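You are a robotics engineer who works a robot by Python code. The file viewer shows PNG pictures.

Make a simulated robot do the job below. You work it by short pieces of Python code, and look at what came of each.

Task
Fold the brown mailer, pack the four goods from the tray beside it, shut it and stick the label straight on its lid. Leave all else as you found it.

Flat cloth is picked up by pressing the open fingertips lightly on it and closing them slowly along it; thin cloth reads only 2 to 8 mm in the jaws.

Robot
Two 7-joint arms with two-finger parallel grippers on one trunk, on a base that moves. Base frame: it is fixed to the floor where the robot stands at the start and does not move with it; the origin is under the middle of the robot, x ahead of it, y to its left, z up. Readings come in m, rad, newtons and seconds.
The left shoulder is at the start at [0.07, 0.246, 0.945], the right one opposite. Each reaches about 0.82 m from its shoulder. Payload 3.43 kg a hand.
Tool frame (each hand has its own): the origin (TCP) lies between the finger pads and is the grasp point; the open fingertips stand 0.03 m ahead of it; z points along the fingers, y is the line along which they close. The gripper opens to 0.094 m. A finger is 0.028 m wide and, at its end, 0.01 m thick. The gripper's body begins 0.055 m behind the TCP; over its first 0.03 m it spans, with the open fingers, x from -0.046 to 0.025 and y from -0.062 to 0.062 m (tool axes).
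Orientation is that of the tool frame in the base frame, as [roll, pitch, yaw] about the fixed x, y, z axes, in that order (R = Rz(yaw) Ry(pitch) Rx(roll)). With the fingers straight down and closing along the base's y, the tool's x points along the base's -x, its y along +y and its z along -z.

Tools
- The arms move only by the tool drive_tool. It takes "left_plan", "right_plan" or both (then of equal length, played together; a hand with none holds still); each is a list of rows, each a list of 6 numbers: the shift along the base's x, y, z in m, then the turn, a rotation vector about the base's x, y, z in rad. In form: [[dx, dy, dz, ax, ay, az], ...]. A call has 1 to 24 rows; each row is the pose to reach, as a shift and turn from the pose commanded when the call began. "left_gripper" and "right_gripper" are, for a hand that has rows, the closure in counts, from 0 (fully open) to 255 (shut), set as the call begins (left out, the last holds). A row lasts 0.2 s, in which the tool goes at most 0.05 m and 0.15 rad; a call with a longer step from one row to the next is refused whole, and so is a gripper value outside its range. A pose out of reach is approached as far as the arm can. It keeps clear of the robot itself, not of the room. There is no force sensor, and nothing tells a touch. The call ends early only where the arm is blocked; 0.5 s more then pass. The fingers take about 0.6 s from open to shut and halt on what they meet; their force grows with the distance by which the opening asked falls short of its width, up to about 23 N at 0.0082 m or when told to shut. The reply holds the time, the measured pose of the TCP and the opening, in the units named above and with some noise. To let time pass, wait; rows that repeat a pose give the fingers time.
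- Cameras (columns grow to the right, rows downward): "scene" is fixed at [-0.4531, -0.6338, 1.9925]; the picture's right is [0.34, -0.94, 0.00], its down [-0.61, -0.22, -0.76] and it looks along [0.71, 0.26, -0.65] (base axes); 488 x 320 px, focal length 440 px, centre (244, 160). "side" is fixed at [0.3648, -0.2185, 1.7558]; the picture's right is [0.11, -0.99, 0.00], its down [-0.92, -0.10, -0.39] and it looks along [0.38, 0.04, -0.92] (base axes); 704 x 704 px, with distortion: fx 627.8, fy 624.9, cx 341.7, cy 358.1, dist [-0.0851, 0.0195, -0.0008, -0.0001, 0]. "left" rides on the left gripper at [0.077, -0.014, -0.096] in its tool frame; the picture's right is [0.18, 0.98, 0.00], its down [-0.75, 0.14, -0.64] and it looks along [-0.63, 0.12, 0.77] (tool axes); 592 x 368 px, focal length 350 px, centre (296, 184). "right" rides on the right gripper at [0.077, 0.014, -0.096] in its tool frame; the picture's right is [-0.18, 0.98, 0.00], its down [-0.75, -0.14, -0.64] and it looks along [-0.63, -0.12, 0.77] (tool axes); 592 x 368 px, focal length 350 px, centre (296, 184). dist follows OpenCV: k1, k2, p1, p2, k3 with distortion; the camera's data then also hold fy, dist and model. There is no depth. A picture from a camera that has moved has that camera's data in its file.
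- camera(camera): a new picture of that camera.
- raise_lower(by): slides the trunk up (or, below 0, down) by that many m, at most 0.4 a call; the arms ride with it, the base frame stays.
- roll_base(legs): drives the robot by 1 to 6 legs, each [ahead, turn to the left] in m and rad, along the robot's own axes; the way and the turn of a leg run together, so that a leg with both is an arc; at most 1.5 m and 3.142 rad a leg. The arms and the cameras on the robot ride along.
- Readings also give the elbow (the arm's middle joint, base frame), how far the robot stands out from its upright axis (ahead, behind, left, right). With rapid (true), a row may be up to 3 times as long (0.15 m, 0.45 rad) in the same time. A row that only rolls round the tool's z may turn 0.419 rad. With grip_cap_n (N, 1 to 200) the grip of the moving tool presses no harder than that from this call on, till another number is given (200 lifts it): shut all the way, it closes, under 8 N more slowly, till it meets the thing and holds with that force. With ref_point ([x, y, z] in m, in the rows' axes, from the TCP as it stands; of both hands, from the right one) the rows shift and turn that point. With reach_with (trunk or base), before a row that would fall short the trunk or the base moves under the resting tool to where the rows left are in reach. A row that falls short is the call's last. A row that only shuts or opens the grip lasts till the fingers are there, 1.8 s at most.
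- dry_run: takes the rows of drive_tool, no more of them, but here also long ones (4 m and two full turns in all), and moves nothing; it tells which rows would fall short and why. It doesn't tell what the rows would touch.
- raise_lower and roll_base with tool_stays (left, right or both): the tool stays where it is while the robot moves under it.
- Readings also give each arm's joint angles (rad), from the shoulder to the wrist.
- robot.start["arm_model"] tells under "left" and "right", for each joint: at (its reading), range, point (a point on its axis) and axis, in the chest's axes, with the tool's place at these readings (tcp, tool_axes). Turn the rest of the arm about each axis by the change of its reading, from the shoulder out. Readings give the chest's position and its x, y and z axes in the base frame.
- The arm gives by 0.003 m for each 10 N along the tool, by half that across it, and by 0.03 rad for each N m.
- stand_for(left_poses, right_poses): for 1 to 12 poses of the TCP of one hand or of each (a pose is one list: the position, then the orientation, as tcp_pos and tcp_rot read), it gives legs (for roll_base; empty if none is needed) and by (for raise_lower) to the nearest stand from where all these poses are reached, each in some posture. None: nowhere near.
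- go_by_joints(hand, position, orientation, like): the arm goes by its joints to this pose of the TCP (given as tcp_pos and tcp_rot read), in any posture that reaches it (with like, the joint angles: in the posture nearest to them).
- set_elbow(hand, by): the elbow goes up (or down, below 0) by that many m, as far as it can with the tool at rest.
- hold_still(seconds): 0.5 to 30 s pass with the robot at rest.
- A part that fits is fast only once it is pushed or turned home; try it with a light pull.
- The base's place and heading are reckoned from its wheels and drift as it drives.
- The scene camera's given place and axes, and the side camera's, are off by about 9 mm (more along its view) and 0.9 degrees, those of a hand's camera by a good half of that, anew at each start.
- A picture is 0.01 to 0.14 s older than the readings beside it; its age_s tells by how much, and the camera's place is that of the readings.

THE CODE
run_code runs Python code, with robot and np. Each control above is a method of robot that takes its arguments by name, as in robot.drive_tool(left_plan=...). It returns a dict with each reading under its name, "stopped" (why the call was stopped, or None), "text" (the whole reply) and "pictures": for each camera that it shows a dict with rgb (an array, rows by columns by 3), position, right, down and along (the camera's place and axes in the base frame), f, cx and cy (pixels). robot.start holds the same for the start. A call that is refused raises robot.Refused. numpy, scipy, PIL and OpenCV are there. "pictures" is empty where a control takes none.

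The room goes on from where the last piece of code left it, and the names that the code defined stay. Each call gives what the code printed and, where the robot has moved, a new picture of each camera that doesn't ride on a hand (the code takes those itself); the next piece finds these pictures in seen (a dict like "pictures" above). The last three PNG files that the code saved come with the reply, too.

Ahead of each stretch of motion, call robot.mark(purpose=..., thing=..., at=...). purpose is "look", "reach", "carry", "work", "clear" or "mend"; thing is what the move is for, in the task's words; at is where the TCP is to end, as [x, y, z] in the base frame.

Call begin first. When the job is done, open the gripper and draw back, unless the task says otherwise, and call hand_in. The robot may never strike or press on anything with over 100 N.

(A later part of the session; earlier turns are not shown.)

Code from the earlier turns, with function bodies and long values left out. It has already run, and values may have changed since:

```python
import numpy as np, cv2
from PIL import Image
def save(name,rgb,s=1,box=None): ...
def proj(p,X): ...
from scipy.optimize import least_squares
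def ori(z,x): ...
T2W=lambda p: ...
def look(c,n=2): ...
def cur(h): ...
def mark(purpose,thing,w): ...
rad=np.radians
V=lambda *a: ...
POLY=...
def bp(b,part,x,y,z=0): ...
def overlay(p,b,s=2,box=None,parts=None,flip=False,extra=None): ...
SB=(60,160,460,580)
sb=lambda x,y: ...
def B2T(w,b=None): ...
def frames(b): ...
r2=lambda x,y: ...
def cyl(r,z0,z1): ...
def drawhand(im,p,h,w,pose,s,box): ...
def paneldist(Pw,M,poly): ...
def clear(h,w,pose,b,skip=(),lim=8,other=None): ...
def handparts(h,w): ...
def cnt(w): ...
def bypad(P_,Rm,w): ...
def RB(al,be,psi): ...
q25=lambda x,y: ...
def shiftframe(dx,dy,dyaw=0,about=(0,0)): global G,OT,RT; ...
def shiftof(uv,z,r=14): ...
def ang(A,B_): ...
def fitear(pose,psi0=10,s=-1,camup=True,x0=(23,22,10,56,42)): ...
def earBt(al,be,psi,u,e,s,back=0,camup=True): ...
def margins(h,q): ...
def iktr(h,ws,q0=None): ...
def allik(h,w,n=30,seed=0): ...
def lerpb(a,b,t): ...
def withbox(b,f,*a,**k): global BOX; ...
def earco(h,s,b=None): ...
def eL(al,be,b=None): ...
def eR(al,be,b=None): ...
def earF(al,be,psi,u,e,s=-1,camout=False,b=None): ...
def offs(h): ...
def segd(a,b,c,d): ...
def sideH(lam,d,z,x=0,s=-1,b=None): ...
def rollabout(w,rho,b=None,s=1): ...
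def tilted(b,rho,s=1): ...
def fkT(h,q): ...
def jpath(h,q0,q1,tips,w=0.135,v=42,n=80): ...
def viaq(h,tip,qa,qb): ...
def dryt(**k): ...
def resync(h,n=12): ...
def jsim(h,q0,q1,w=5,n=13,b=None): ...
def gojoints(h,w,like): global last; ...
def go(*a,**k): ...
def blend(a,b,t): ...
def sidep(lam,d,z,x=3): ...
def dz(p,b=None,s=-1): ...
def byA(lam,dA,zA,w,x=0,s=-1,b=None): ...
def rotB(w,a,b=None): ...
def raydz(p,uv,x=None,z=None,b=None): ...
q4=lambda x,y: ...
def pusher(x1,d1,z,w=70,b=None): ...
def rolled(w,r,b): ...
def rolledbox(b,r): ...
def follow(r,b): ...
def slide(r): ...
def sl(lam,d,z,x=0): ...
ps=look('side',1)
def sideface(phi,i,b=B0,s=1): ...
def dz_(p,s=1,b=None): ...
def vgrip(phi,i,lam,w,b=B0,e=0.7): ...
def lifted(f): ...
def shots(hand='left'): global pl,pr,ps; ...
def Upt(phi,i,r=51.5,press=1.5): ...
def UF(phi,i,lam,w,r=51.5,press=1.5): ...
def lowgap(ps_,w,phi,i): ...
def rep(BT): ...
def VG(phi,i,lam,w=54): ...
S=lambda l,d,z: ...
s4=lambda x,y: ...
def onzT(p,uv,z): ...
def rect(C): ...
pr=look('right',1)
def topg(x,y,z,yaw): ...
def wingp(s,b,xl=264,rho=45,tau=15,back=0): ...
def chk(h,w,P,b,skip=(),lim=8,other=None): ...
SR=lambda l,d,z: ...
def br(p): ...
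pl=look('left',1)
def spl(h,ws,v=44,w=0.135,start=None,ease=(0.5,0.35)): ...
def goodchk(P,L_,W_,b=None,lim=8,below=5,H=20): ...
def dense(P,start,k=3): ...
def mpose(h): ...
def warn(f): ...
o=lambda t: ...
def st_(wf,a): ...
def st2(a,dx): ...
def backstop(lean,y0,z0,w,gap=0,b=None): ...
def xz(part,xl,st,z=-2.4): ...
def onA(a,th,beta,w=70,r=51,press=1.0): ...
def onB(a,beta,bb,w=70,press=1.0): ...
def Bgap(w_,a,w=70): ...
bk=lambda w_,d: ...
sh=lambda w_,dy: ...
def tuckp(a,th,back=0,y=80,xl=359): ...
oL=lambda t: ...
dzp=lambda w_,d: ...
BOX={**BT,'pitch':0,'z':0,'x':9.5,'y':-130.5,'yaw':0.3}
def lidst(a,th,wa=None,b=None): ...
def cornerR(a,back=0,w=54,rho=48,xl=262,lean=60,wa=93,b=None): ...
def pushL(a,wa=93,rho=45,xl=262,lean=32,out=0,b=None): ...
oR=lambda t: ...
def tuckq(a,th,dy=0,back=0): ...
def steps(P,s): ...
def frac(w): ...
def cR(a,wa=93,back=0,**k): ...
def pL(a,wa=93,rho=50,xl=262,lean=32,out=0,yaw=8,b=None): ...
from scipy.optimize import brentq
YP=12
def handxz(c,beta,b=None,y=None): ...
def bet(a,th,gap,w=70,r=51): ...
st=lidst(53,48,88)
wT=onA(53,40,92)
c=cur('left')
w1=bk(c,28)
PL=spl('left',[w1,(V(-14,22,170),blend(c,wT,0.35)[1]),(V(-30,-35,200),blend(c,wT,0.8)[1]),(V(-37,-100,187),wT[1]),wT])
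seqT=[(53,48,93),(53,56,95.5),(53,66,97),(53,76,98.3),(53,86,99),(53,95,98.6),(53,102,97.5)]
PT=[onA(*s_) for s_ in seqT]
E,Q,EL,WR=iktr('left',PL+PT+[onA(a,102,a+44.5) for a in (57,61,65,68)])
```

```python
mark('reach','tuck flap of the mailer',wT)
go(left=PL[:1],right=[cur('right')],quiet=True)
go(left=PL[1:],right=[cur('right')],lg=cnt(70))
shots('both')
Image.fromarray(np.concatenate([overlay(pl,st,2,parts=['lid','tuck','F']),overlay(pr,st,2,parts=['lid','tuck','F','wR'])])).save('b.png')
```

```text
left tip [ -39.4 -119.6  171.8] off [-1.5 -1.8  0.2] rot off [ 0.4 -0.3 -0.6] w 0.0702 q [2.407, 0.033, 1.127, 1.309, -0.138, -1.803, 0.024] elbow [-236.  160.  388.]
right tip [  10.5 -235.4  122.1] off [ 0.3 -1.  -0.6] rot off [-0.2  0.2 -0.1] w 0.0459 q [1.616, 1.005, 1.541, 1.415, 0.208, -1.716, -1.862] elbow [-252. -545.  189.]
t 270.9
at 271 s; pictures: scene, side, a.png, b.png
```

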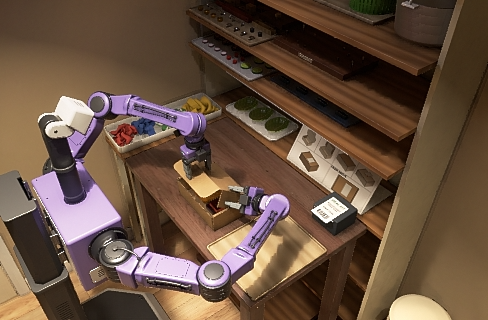

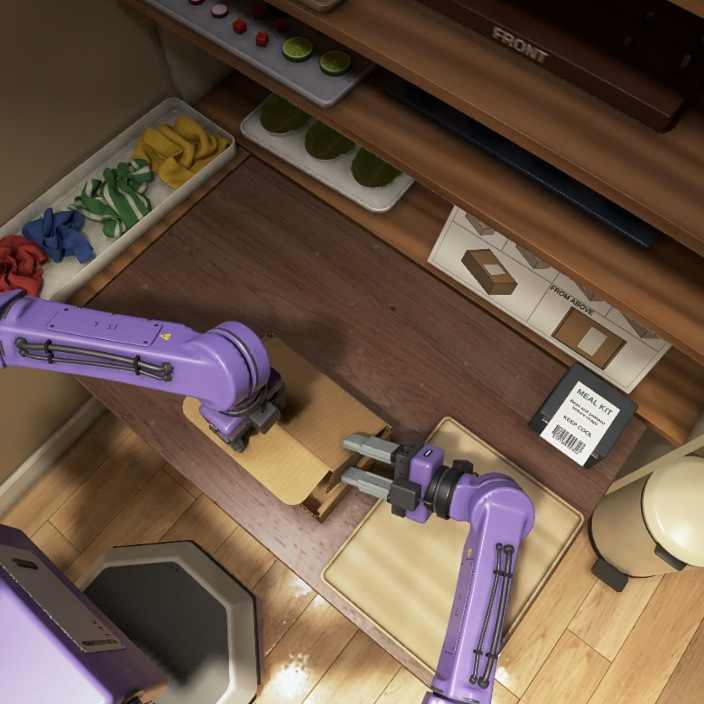

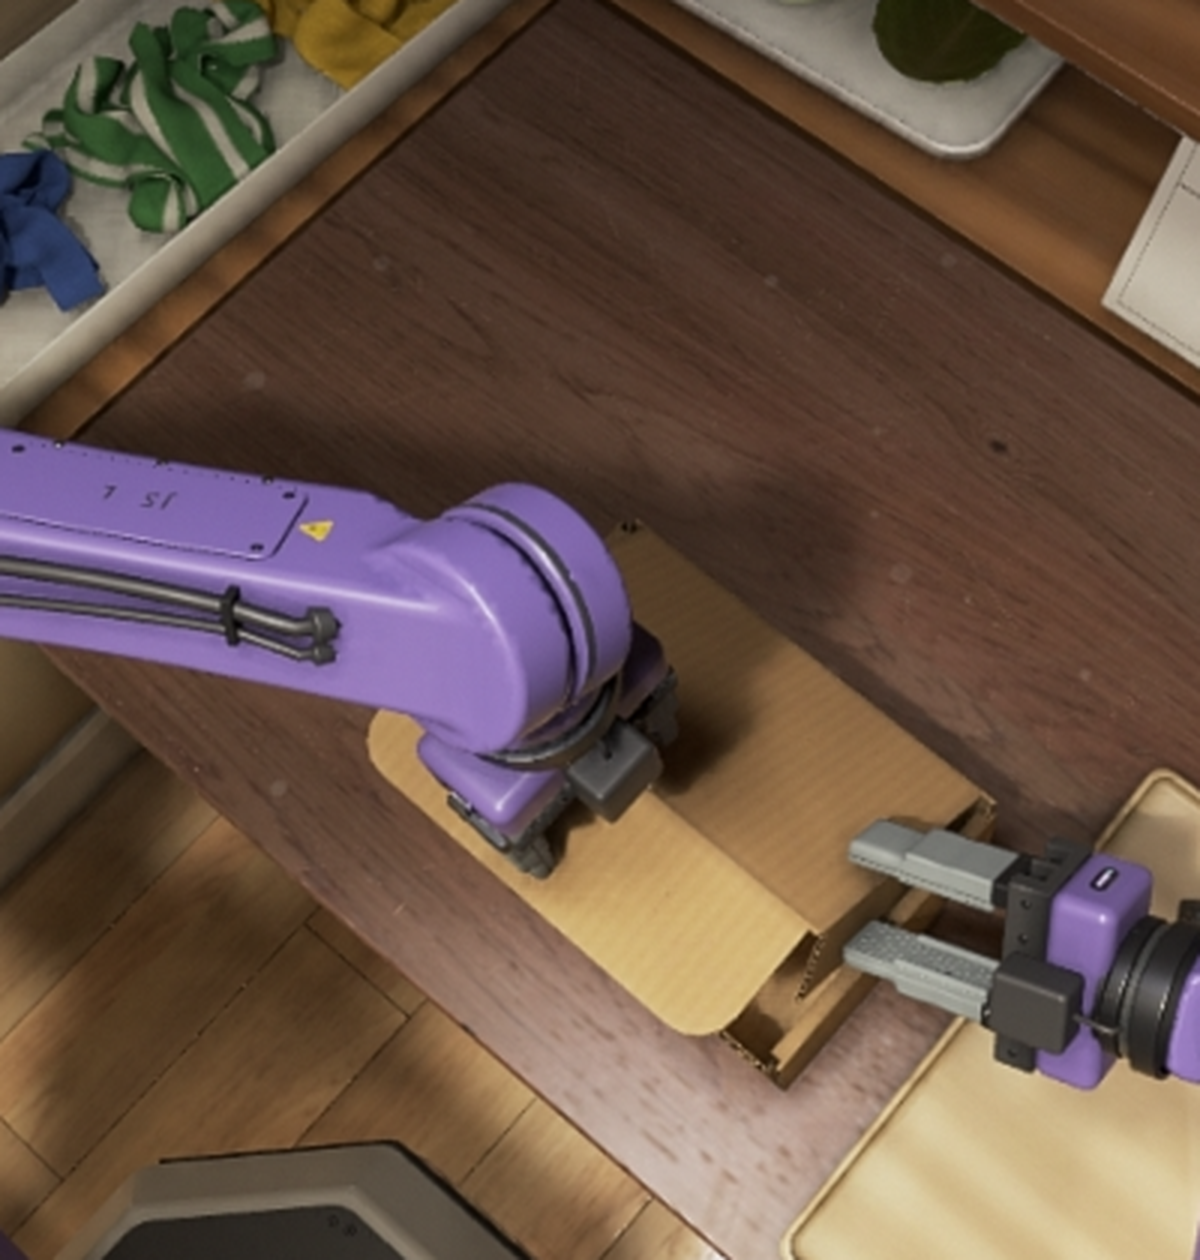

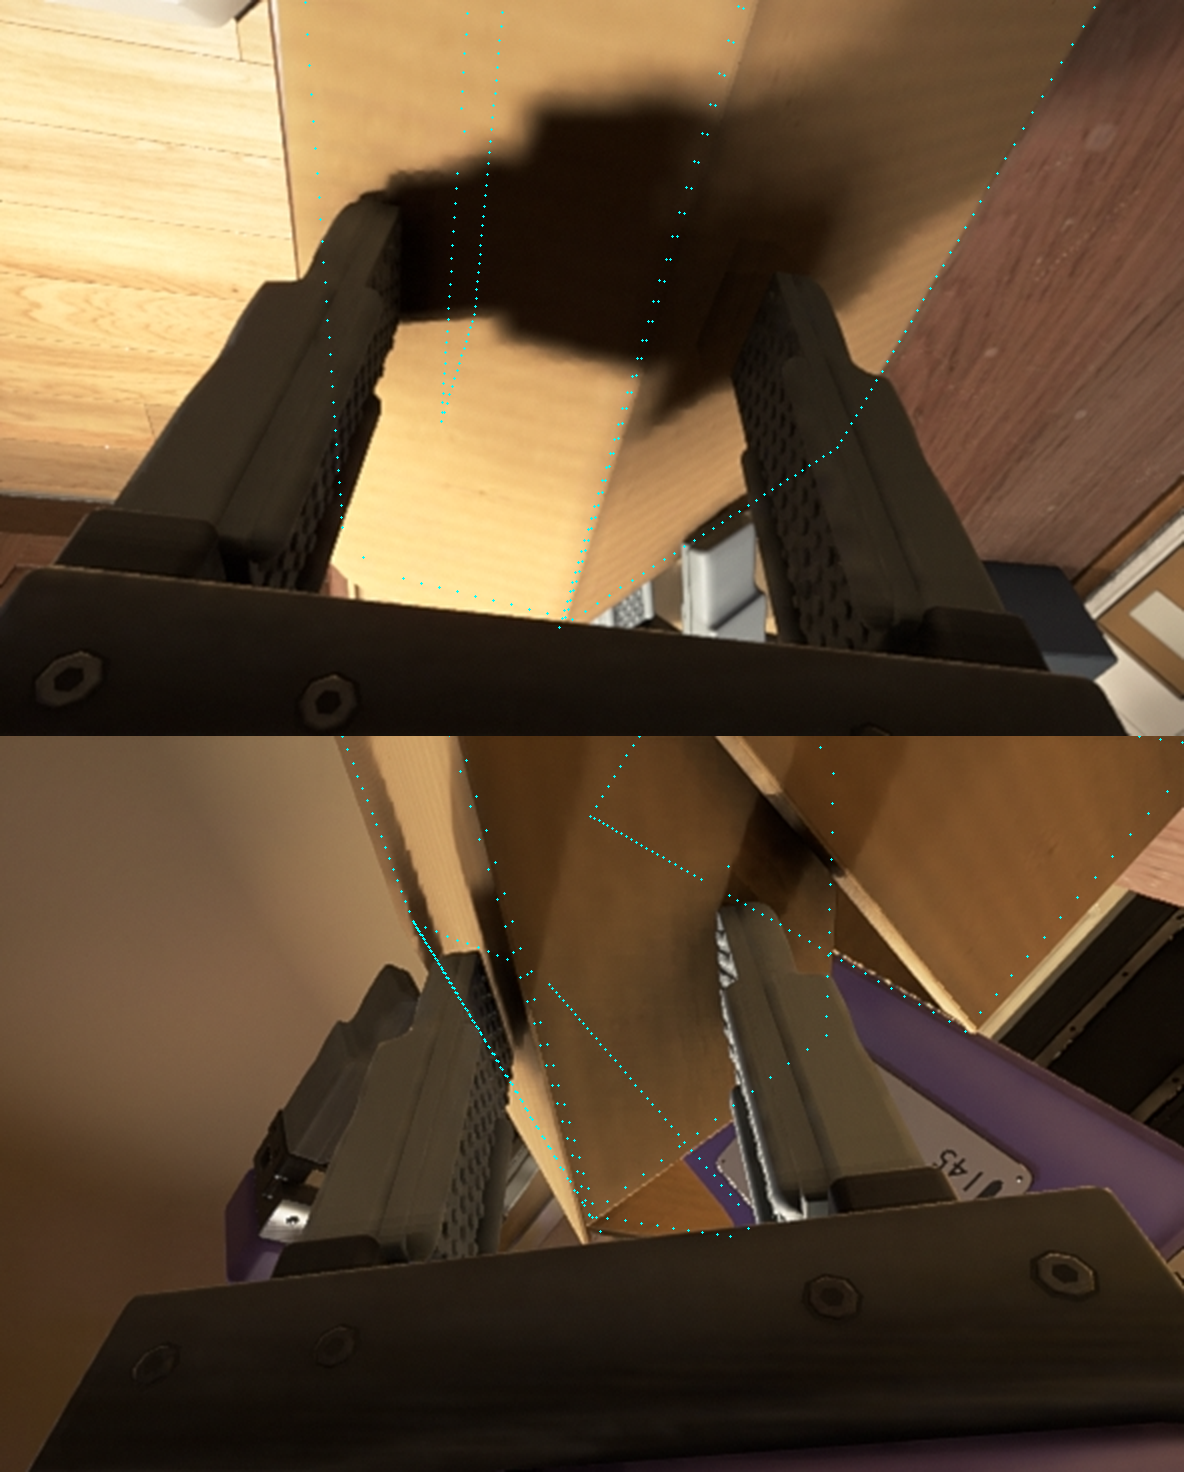

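```python
mark('work','tuck flap of the mailer',PT[-1])
go(left=PT,right=[cur('right')])
shots('both');st=lidst(53,102,88)
Image.fromarray(np.concatenate([overlay(pl,st,2,parts=['lid','tuck','F']),overlay(pr,st,2,parts=['lid','tuck','F','wR'])])).save('b.png')
psc=look('scene',1);Image.fromarray(overlay(psc,None,8,(160,130,300,240))).save('c.png')
```

```text
left tip [  -9.2 -117.9  132.4] off [-0.2 -0.1  1. ] rot off [ 0.2 -0.2 -0.5] w 0.0702 q [2.354, 0.037, 1.096, 1.356, -0.339, -1.628, -0.023] elbow [-221.  160.  377.]
right tip [  10.5 -234.   122.1] off [ 0.3  0.5 -0.5] rot off [-0.2  0.1 -0.1] w 0.0454 q [1.618, 1.005, 1.541, 1.417, 0.208, -1.714, -1.861] elbow [-253. -544.  188.]
t 273.5
at 273 s; pictures: scene, side, a.png, b.png, c.png
```

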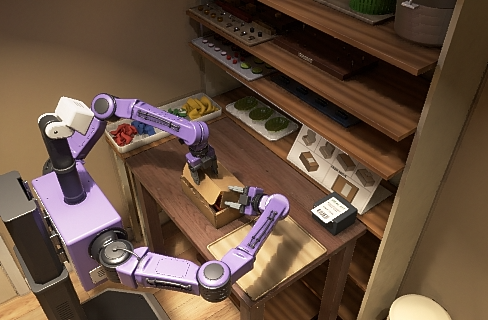

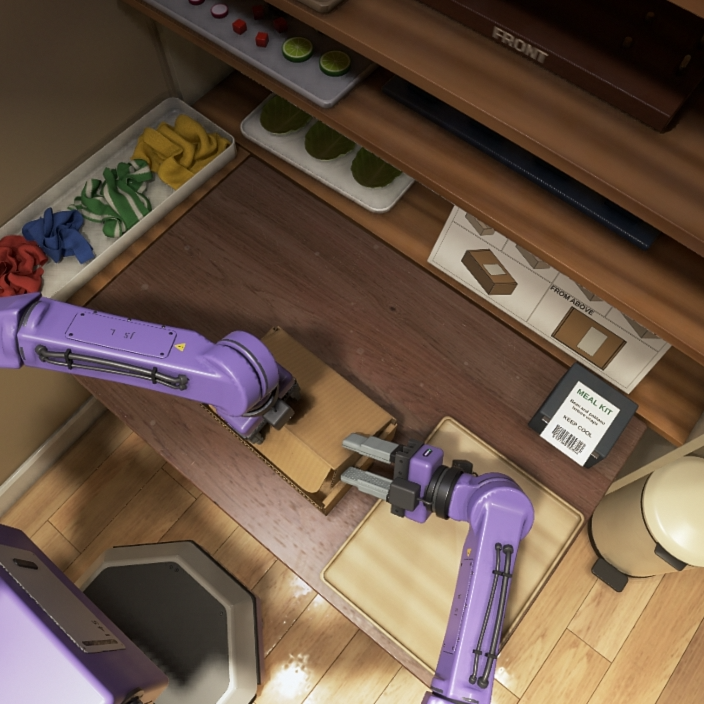

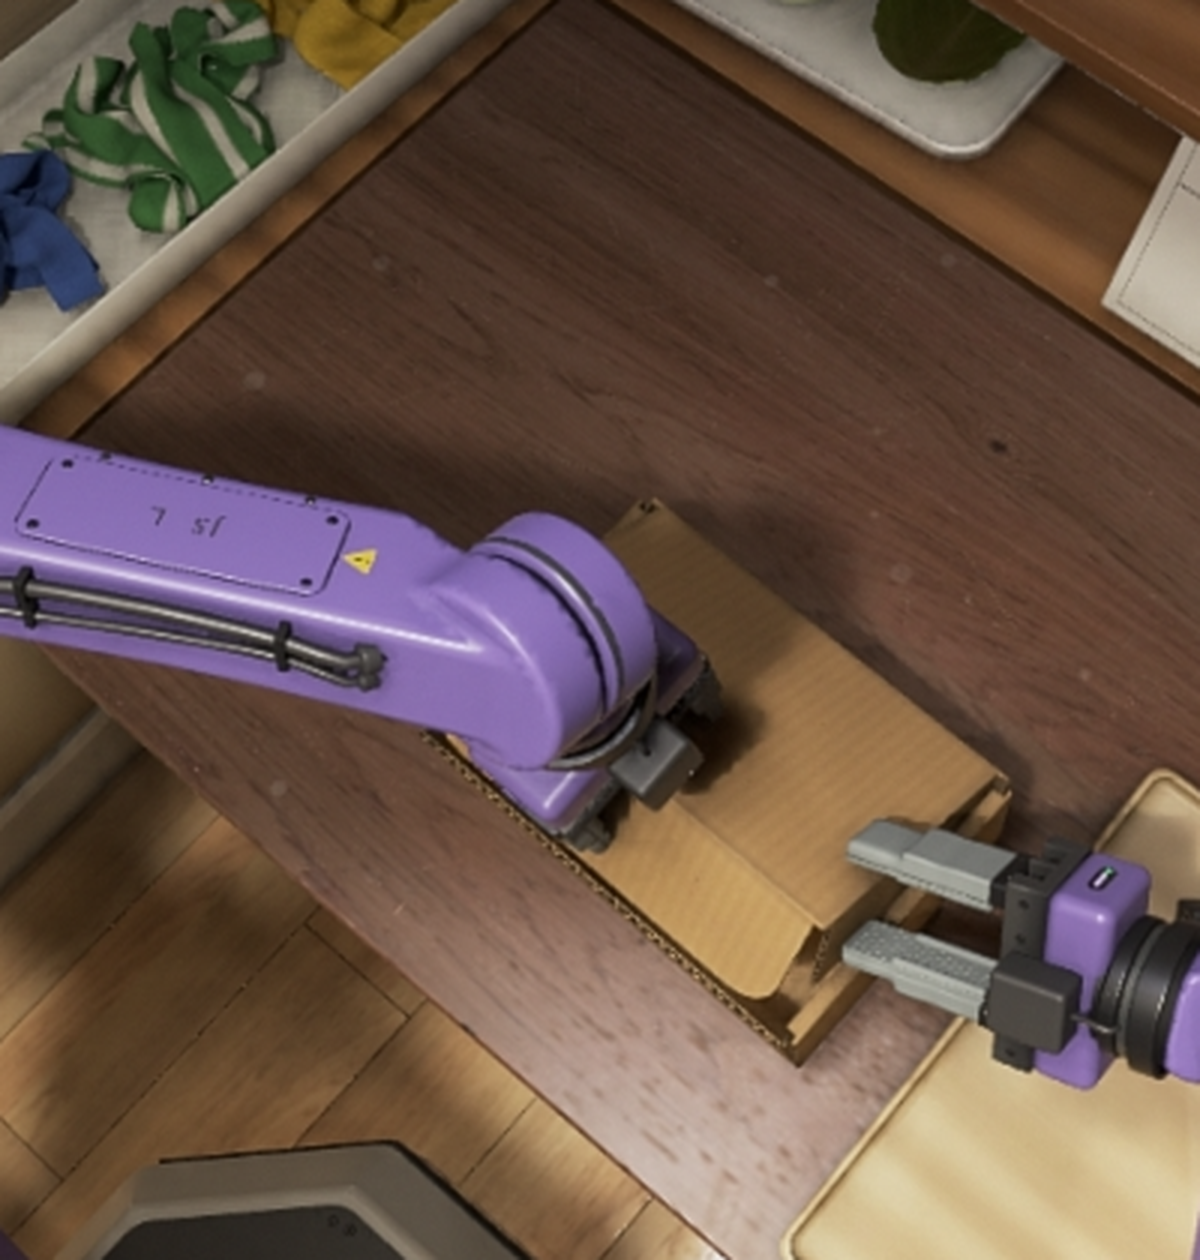

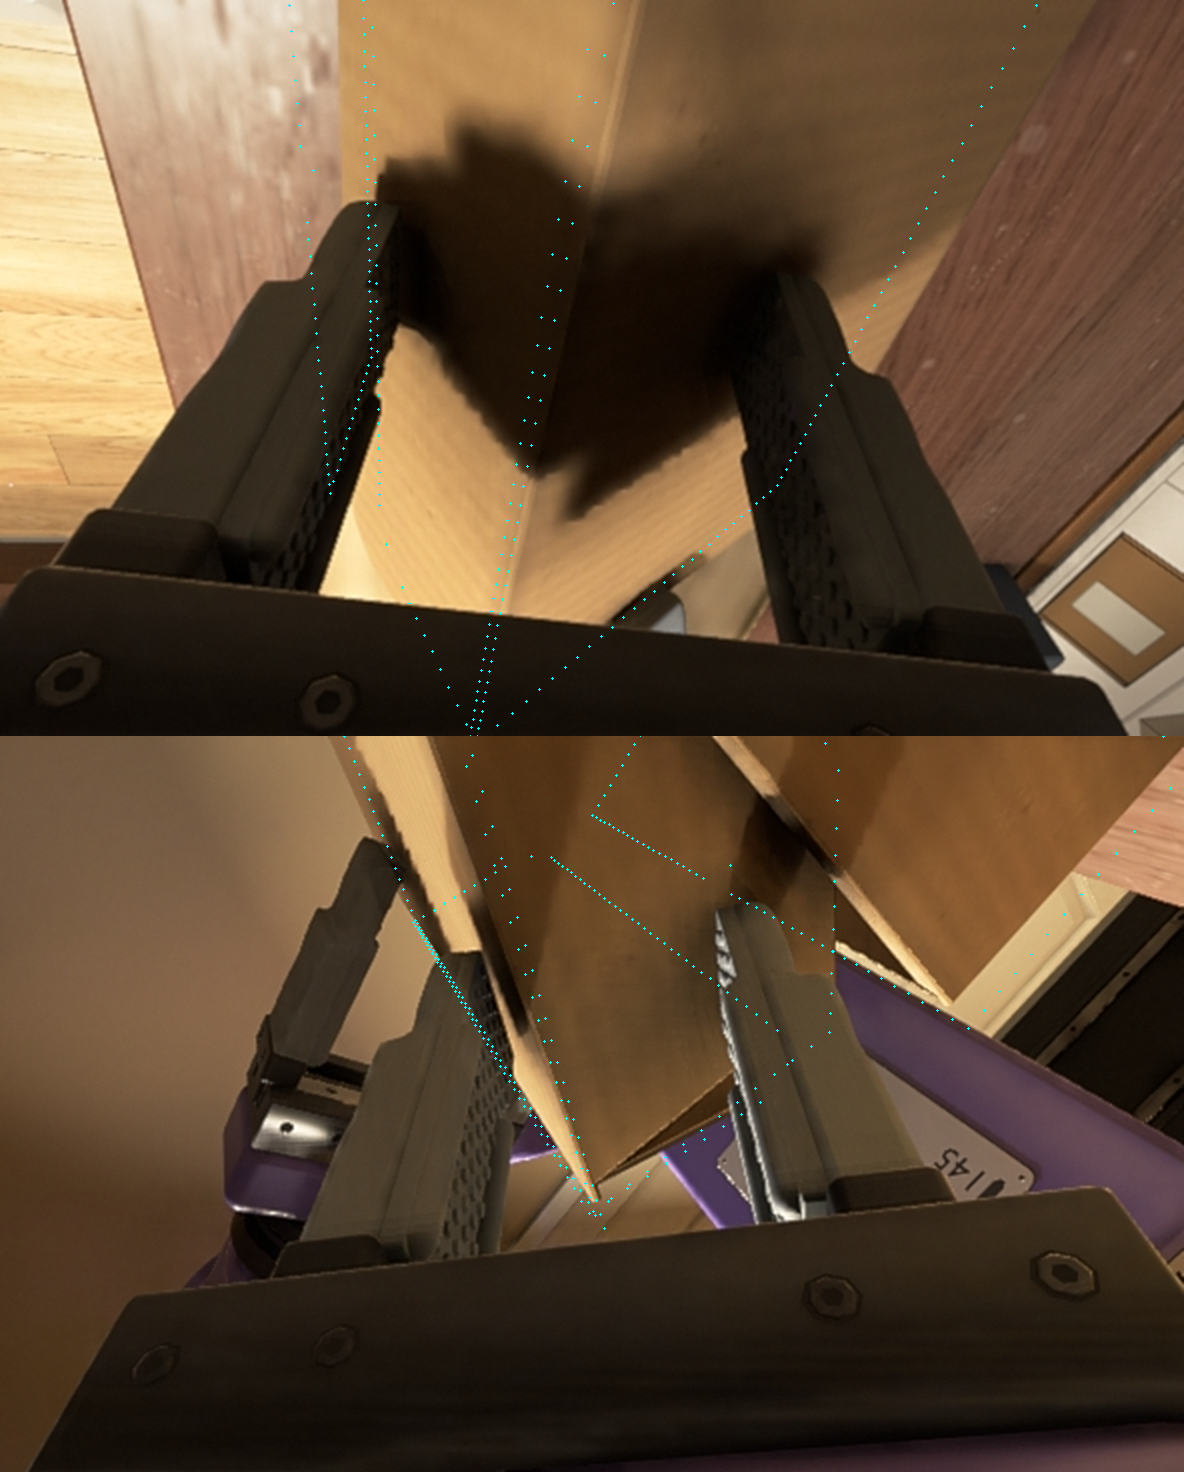

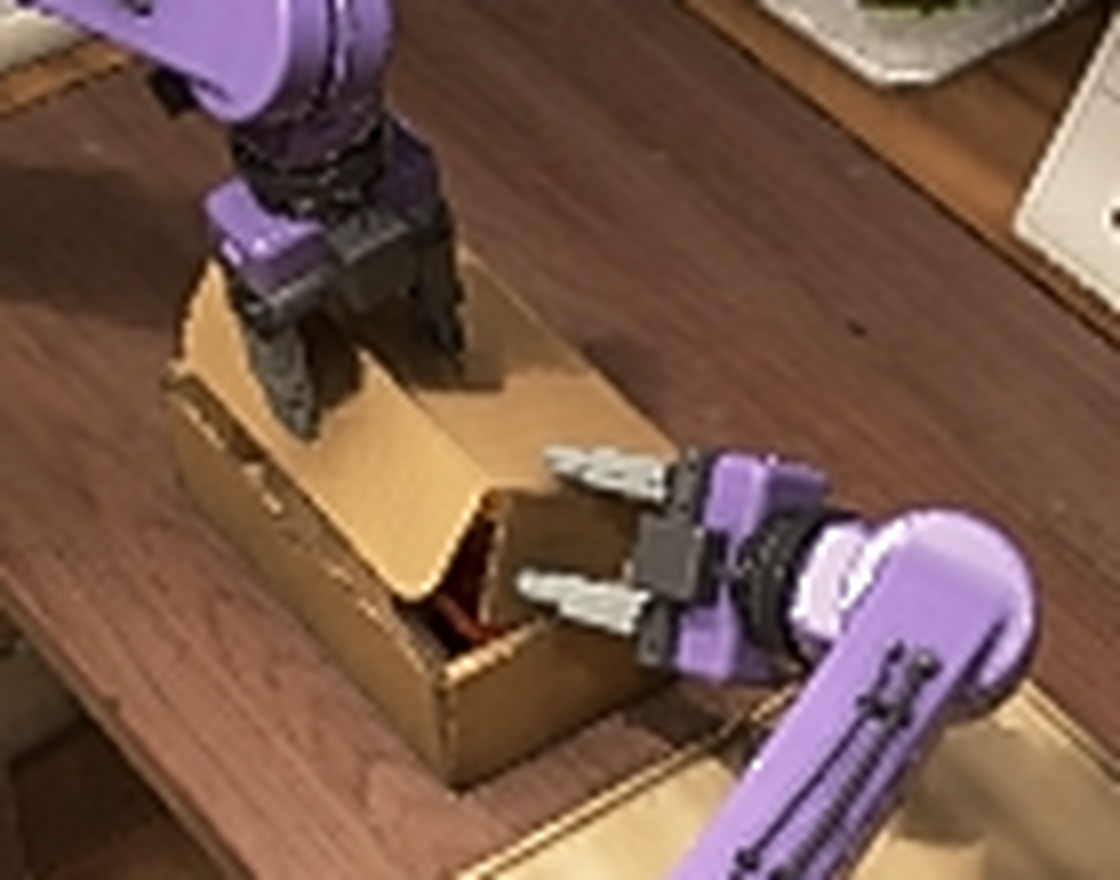

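```python
def fitmix(obs,lines,b,keys,wl=1.0):
    def r_(x):
        bb={**b,**dict(zip(keys,x))};r=[proj(p,T2W(bp(bb,part,*xy)))[0]-uv for p,uv,part,xy in obs]
        for p,uvs,part,A,B in lines:
            a_,b_=proj(p,T2W(bp(bb,part,*A)))[0],proj(p,T2W(bp(bb,part,*B)))[0];d=(b_-a_)/np.linalg.norm(b_-a_)
            r.append([wl*((V(*uv)-a_)@V(-d[1],d[0])) for uv in uvs])
        return np.concatenate(r)
    s=least_squares(r_,[b[k] for k in keys]);print('res',s.fun.round(1));return {k:round(float(v),2) for k,v in zip(keys,s.x)}
obs=[(ps,sb(655,500),'B',(159.5,122.5,-2.4)),(ps,sb(1007,783),'B',(159.5,-122.5,-2.4)),(ps,sb(793,1048),'F',(-160,-122.5,-1.2)),(ps,sb(424,737),'F',(-160,122.5,-1.2)),
 (ps,sb(822,928),'lid',(320.5,-115.5,-2.4)),(ps,sb(762,996),'tuck',(386,-104,-1.2)),(pr,r2(597,465),'lid',(320.5,-115.5,-1.2)),(pr,r2(950,269),'F',(-160,-124,-2.4))]
lines=[(pl,[r2(338,0),r2(341,200)],'tuck',(392,20,-2.4),(392,-60,-2.4)),(pl,[r2(635,0),r2(510,610)],'lid',(320.5,20,-2.4),(320.5,-60,-2.4)),(pl,[r2(1095,0),r2(880,372)],'B',(160.5,20,-2.4),(160.5,-60,-2.4))]
st=lidst(56,92,88);f=fitmix(obs,lines,st,['x','y','yaw','lid','tuck']);print(f,'a',f['lid']-90+st['B'])
st={**st,**f}
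Image.fromarray(np.concatenate([overlay(pl,st,2,parts=['lid','tuck','F']),overlay(pr,st,2,parts=['lid','tuck','F','wR'])])).save('b.png')
Image.fromarray(overlay(ps,st,3,SB,parts=['lid','wR','tuck','F'])).save('a.png')
Image.fromarray(overlay(psc,st,8,(160,130,300,240),parts=['lid','wR','tuck','F'])).save('c.png')
p=mpose('left')
for k,y in(('tuck',-36.5),('lid',36.5)): print(k,(np.linalg.inv(frames(st)[k])@np.r_[p[0]+p[1]@V(0,y,0),1])[:3])
print('hinge',xz('lid',159.5,st,0),'front top in',xz('F',-160,st,0),'lid end',xz('lid',319,st,0),'tuck tip',xz('tuck',392,st,-2.4))
```

```text
res [-1.6 -0.3  1.1 -3.4 -3.3 -0.5 -1.8  1.5  2.4 -0.7 -0.1  0.4  2.4 -2.2  0.8  2.4 -1.3  1.6  1.3  0.7 -0.5 -1.7]
{'x': 25.1, 'y': -126.62, 'yaw': -0.08, 'lid': 63.15, 'tuck': 89.71} a 56.6
tuck [364.94   8.99  -3.34]
lid [266.33   8.39  -3.22]
hinge [89.29 75.79] front top in [-87.15  77.11] lid end [-43.86 163.59] tuck tip [-84.7  104.52]
at 273 s; pictures: b.png, a.png, c.png
```

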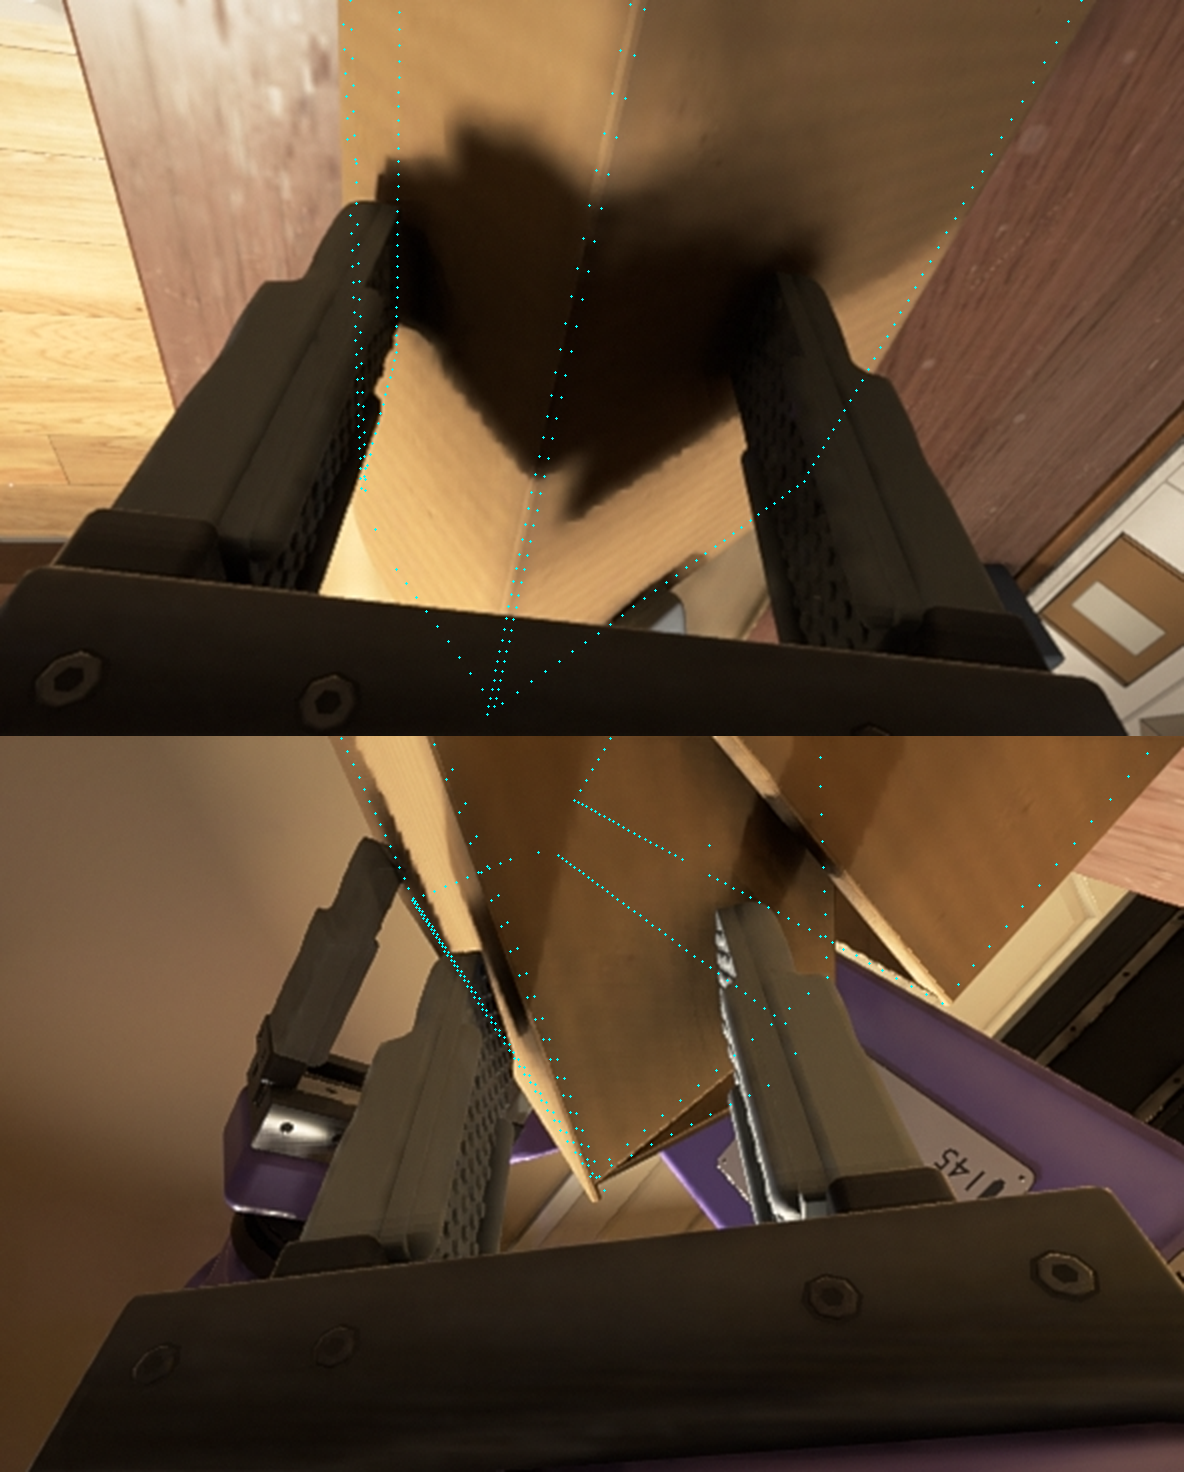

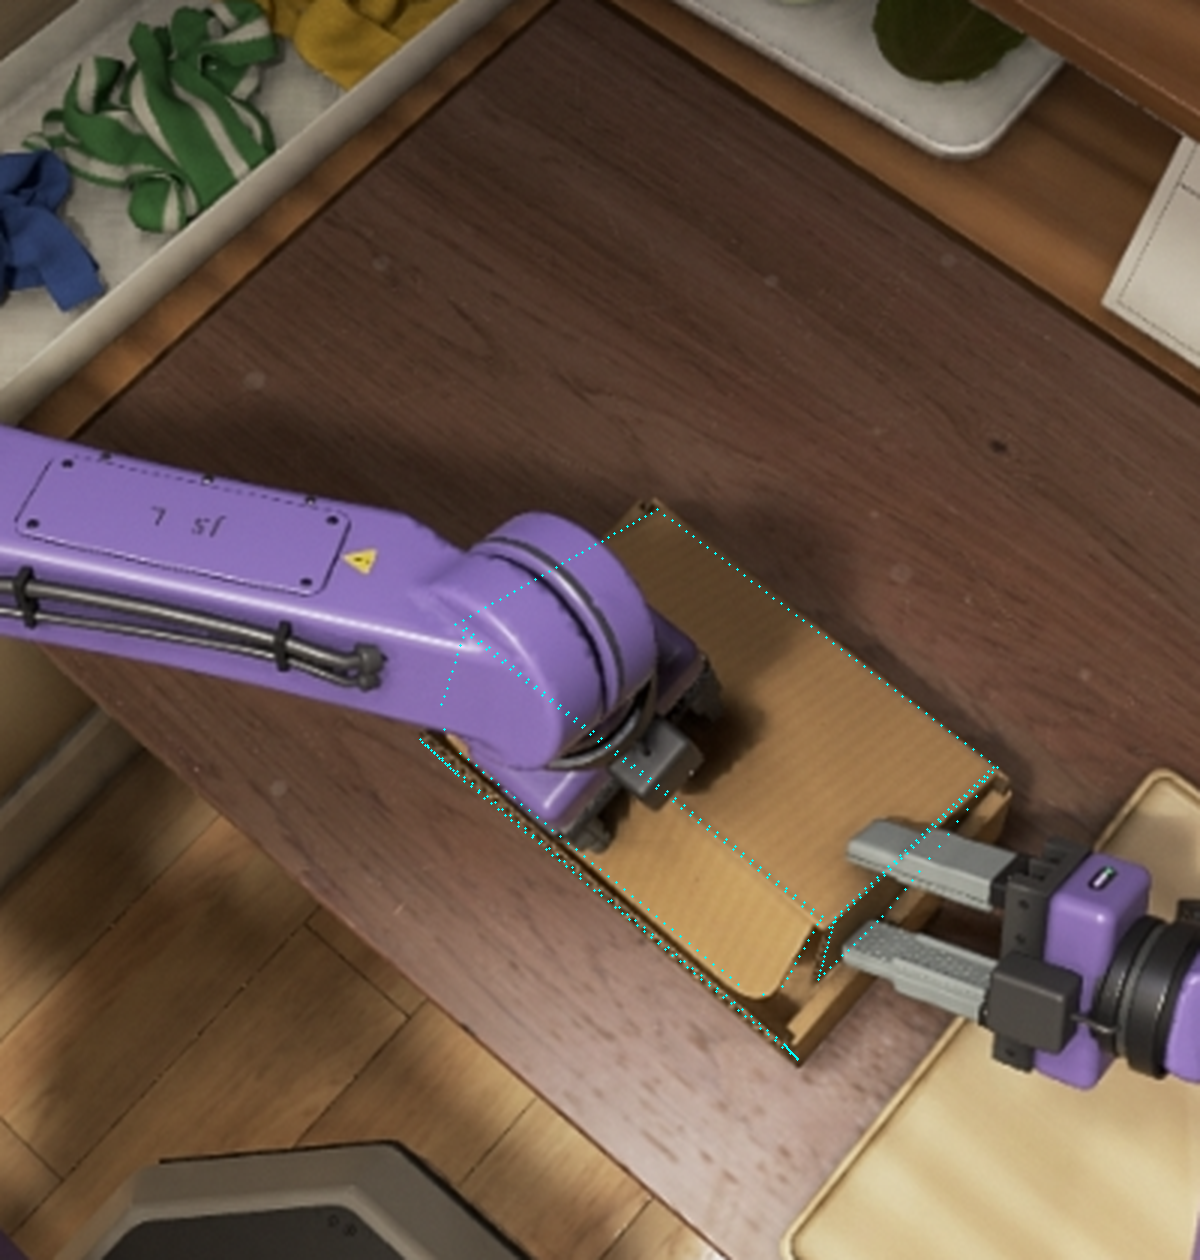

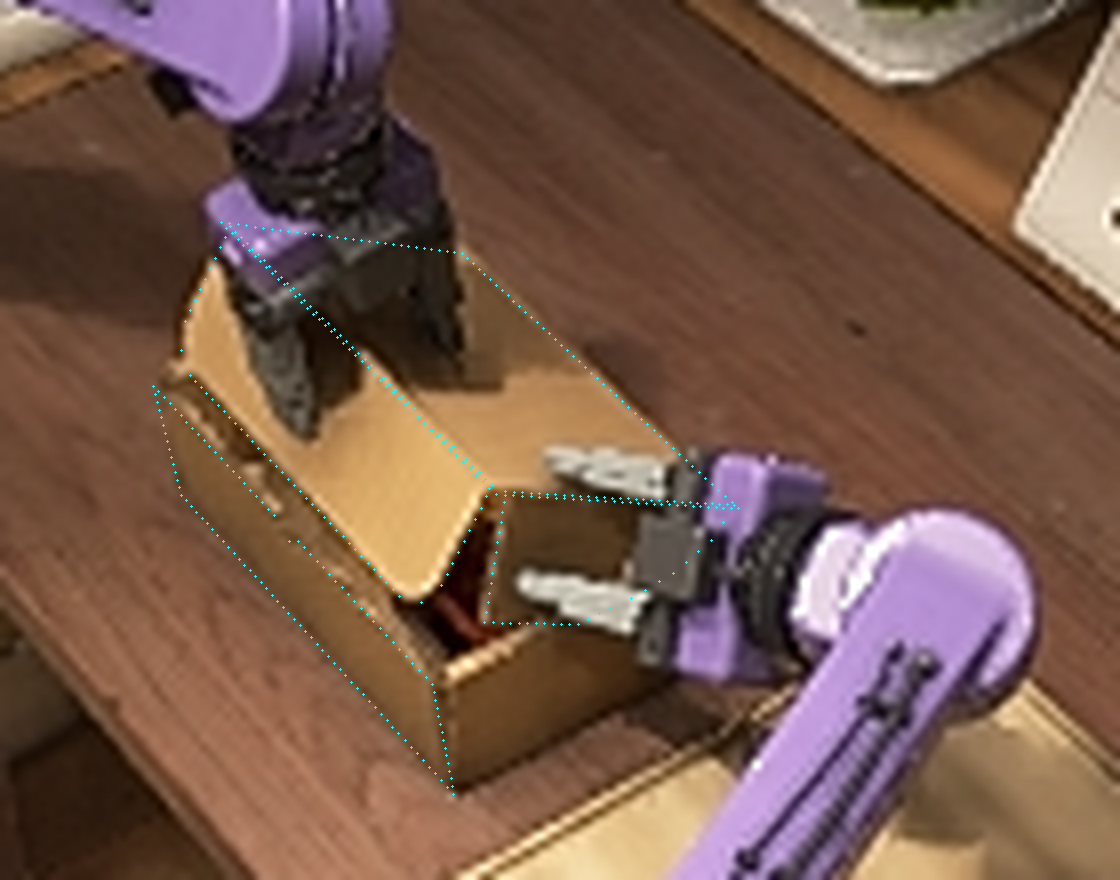

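```python
BOX.update(x=25.3,y=-127.3,yaw=0.0)
mark('work','tuck flap of the mailer',cur('left'))
c=cur('left');w_=(c[0]+c[1][:,1]*3+c[1][:,2]*1.0,c[1])
go(left=[w_,w_],right=[cur('right')],lg=cnt(56))
shots('both');st=lidst(57.5,100,88)
Image.fromarray(np.concatenate([overlay(pl,st,2,parts=['lid','tuck','F']),overlay(pr,st,2,parts=['lid','tuck','F','wR'])])).save('b.png')
```

```text
left tip [  -7.  -118.   133.5] off [-1.1 -0.2  2.7] rot off [ 0.2 -0.  -0.6] w 0.0577 q [2.347, 0.031, 1.094, 1.337, -0.337, -1.635, -0.031] elbow [-220.  159.  377.]
right tip [  10.3 -233.9  122.3] off [ 0.1  0.6 -0.3] rot off [-0.2  0.1 -0.1] w 0.0454 q [1.618, 1.005, 1.541, 1.417, 0.208, -1.714, -1.861] elbow [-253. -544.  188.]
t 274.4
at 274 s; pictures: scene, side, a.png, b.png
```

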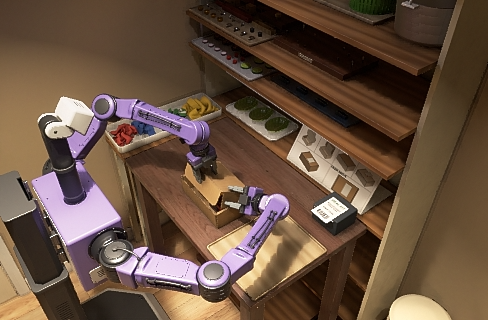

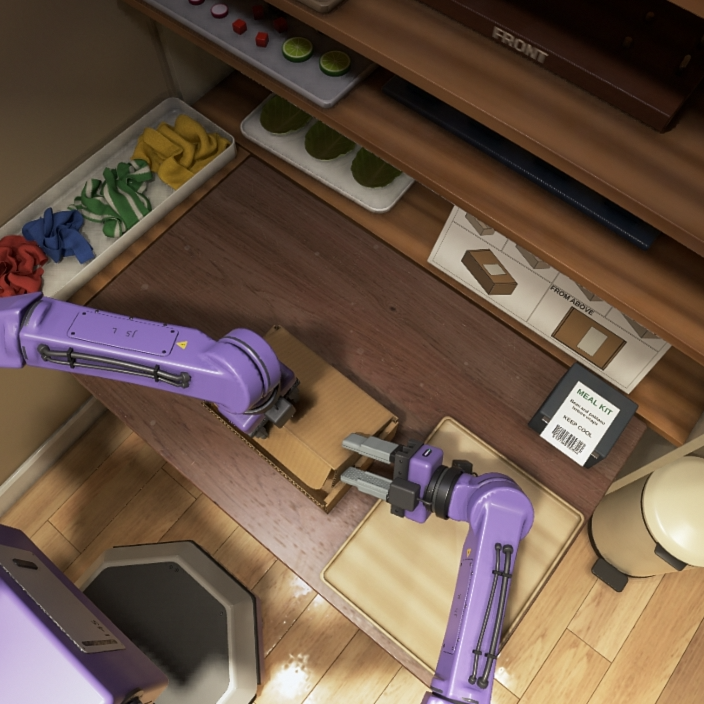

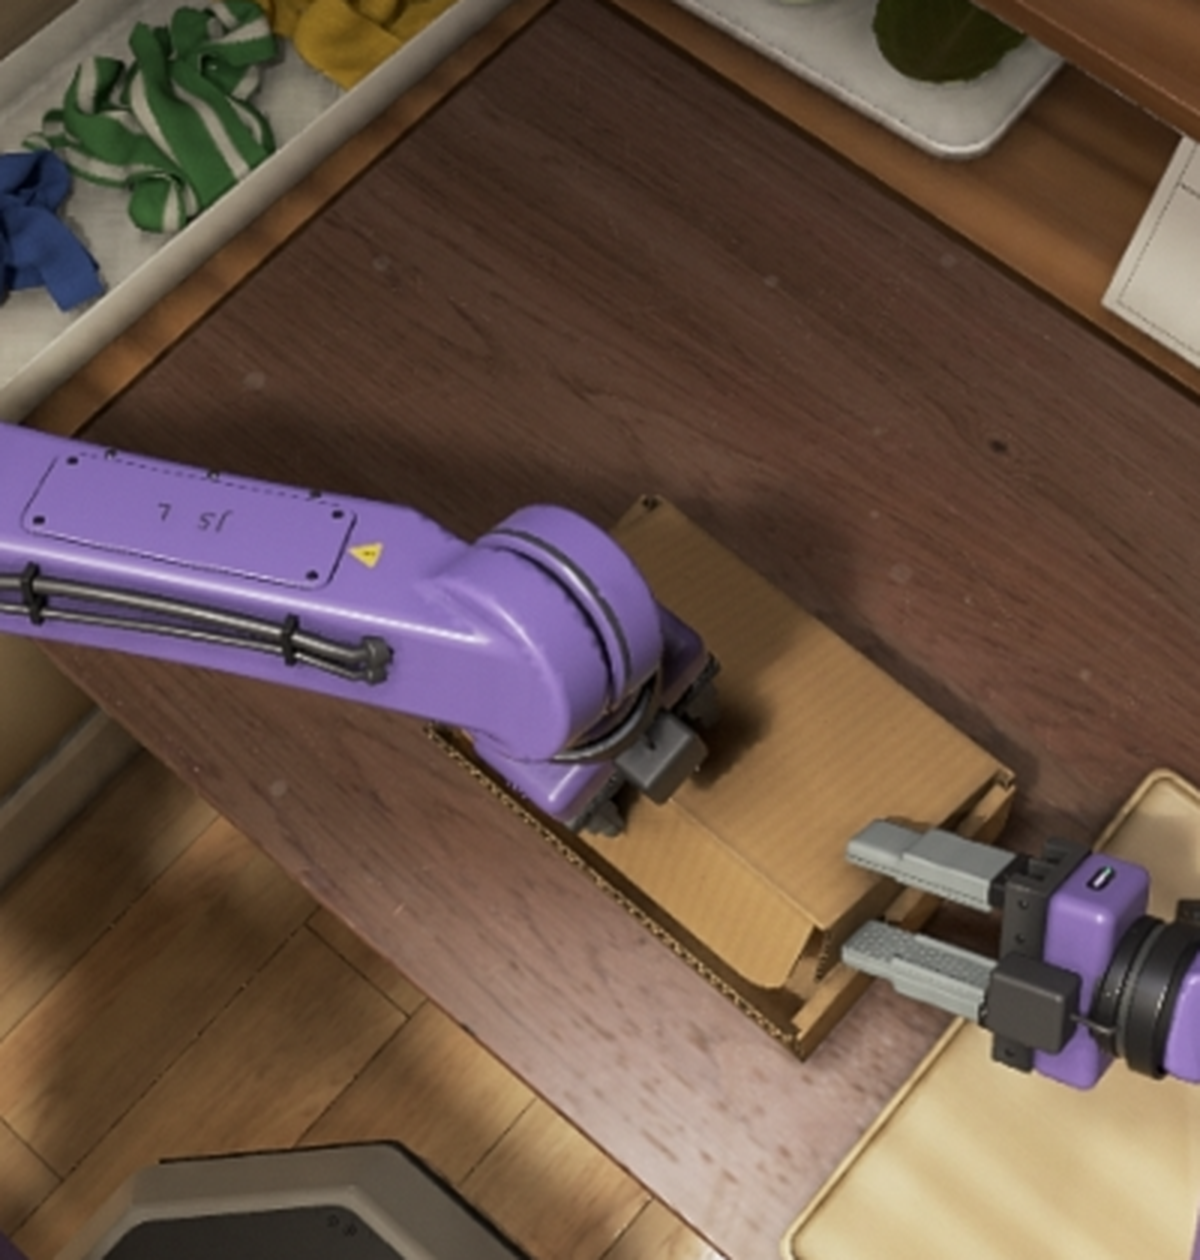

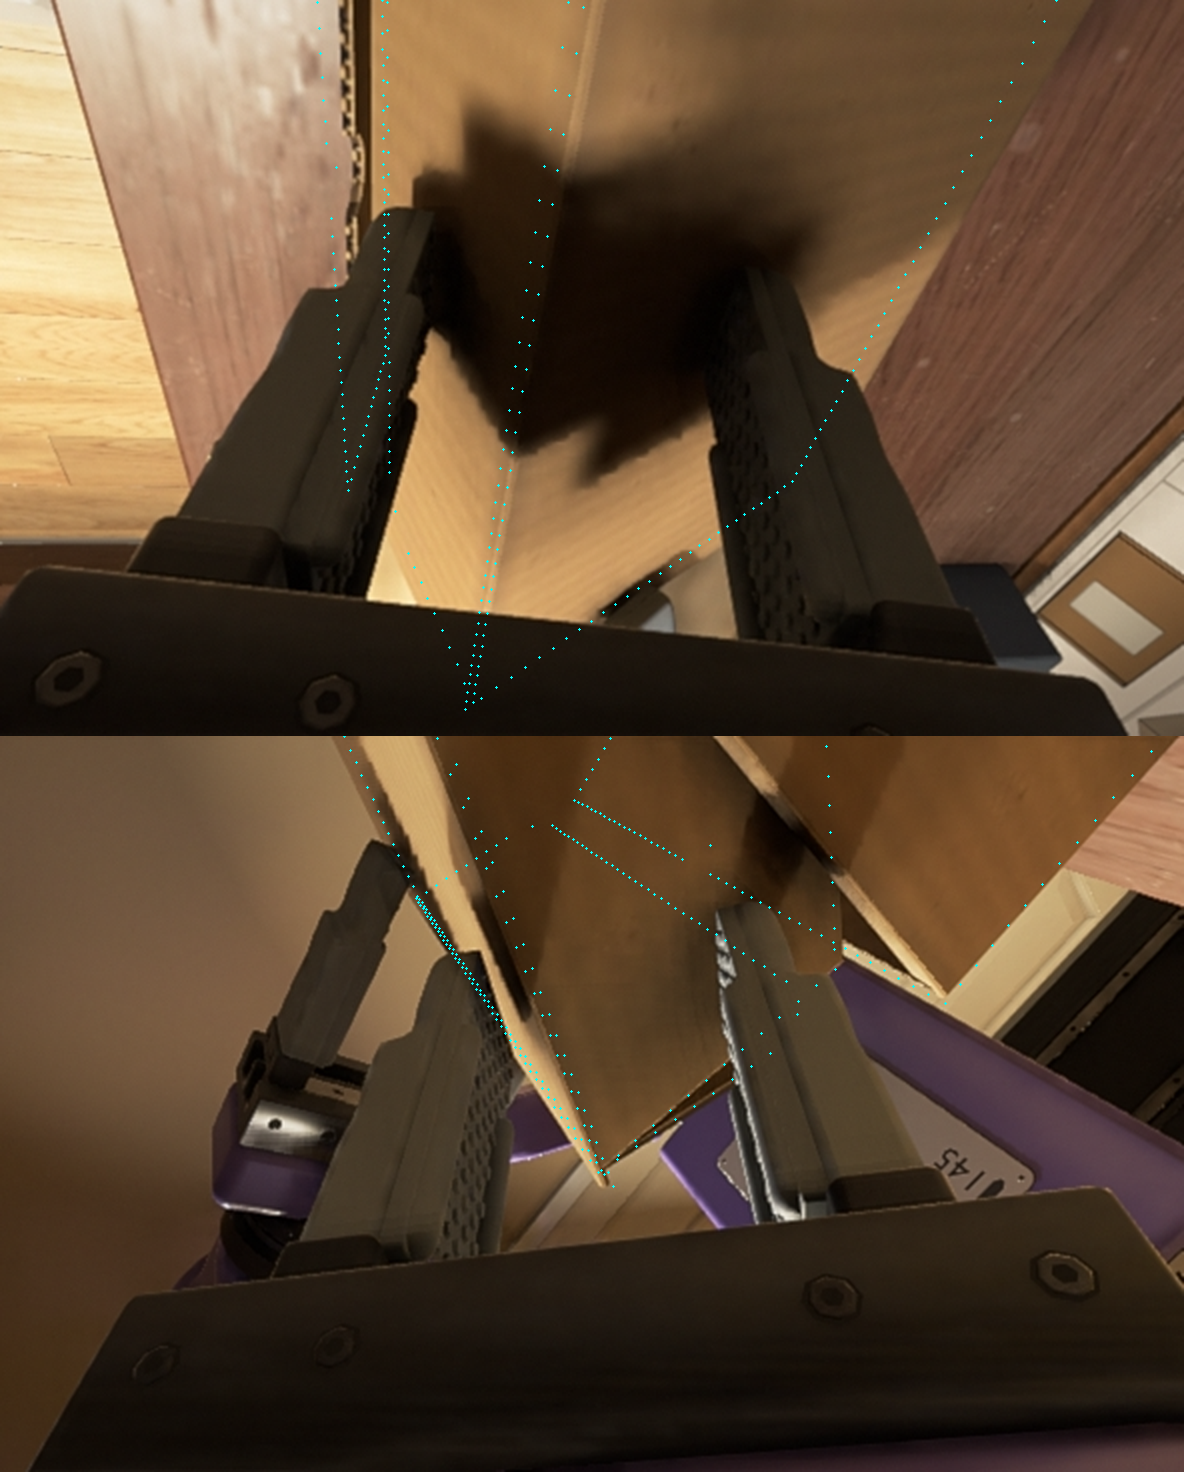

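```python
obs=[(ps,sb(658,495),'B',(159.5,122.5,-2.4)),(ps,sb(1013,776),'B',(159.5,-122.5,-2.4)),(ps,sb(798,1043),'F',(-160,-122.5,-1.2)),(ps,sb(427,730),'F',(-160,122.5,-1.2)),
 (ps,sb(824,931),'lid',(320.5,-115.5,-2.4)),(ps,sb(778,987),'tuck',(386,-104,-1.2)),(pr,r2(606,1186-736),'lid',(320.5,-115.5,-1.2)),(pr,r2(943,997-736),'F',(-160,-124,-2.4))]
lines=[(pl,[r2(372,0),r2(372,200)],'tuck',(392,20,-2.4),(392,-60,-2.4)),(pl,[r2(598,0),r2(497,600)],'lid',(320.5,20,-2.4),(320.5,-60,-2.4)),(pl,[r2(1093,0),r2(868,385)],'B',(160.5,20,-2.4),(160.5,-60,-2.4)),
 (pl,[r2(345,0),r2(347,120),r2(352,265)],'F',(-160,40,-1.2),(-160,-60,-1.2))]
st=lidst(57.5,98,88);f=fitmix(obs,lines,st,['x','y','yaw','lid','tuck','F']);print(f,'a',f['lid']-90+st['B'])
st={**st,**f}
p=mpose('left')
for k,y in(('tuck',-30.3),('lid',30.3)): print(k,(np.linalg.inv(frames(st)[k])@np.r_[p[0]+p[1]@V(0,y,0),1])[:3])
H=xz('lid',159.5,st,0);Ft=xz('F',-160,st,0);Tt=xz('tuck',392,st,-2.4);print(H,Ft,Tt,np.linalg.norm(Ft-H),np.linalg.norm(Tt-H))
```

```text
res [ 0.  -0.4  1.4 -2.6 -1.9 -1.9  0.6  0.6  2.8 -1.5 -0.6 -0.3  1.2 -1.   0.3  1.2 -0.6  0.7  1.3 -1.3 -2.4 -1.6 -0.5  0.6  0.6]
{'x': 29.69, 'y': -127.47, 'yaw': -0.31, 'lid': 64.88, 'tuck': 95.72, 'F': 86.5} a 58.33
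tuck [356.04   9.43  -6.48]
lid [273.6    9.06  -2.13]
[89.32 75.77] [-85.09  77.23] [-78.82  95.41] 174.42514494984633 169.28514970111945
at 274 s; pictures: none, as the robot has not moved
```

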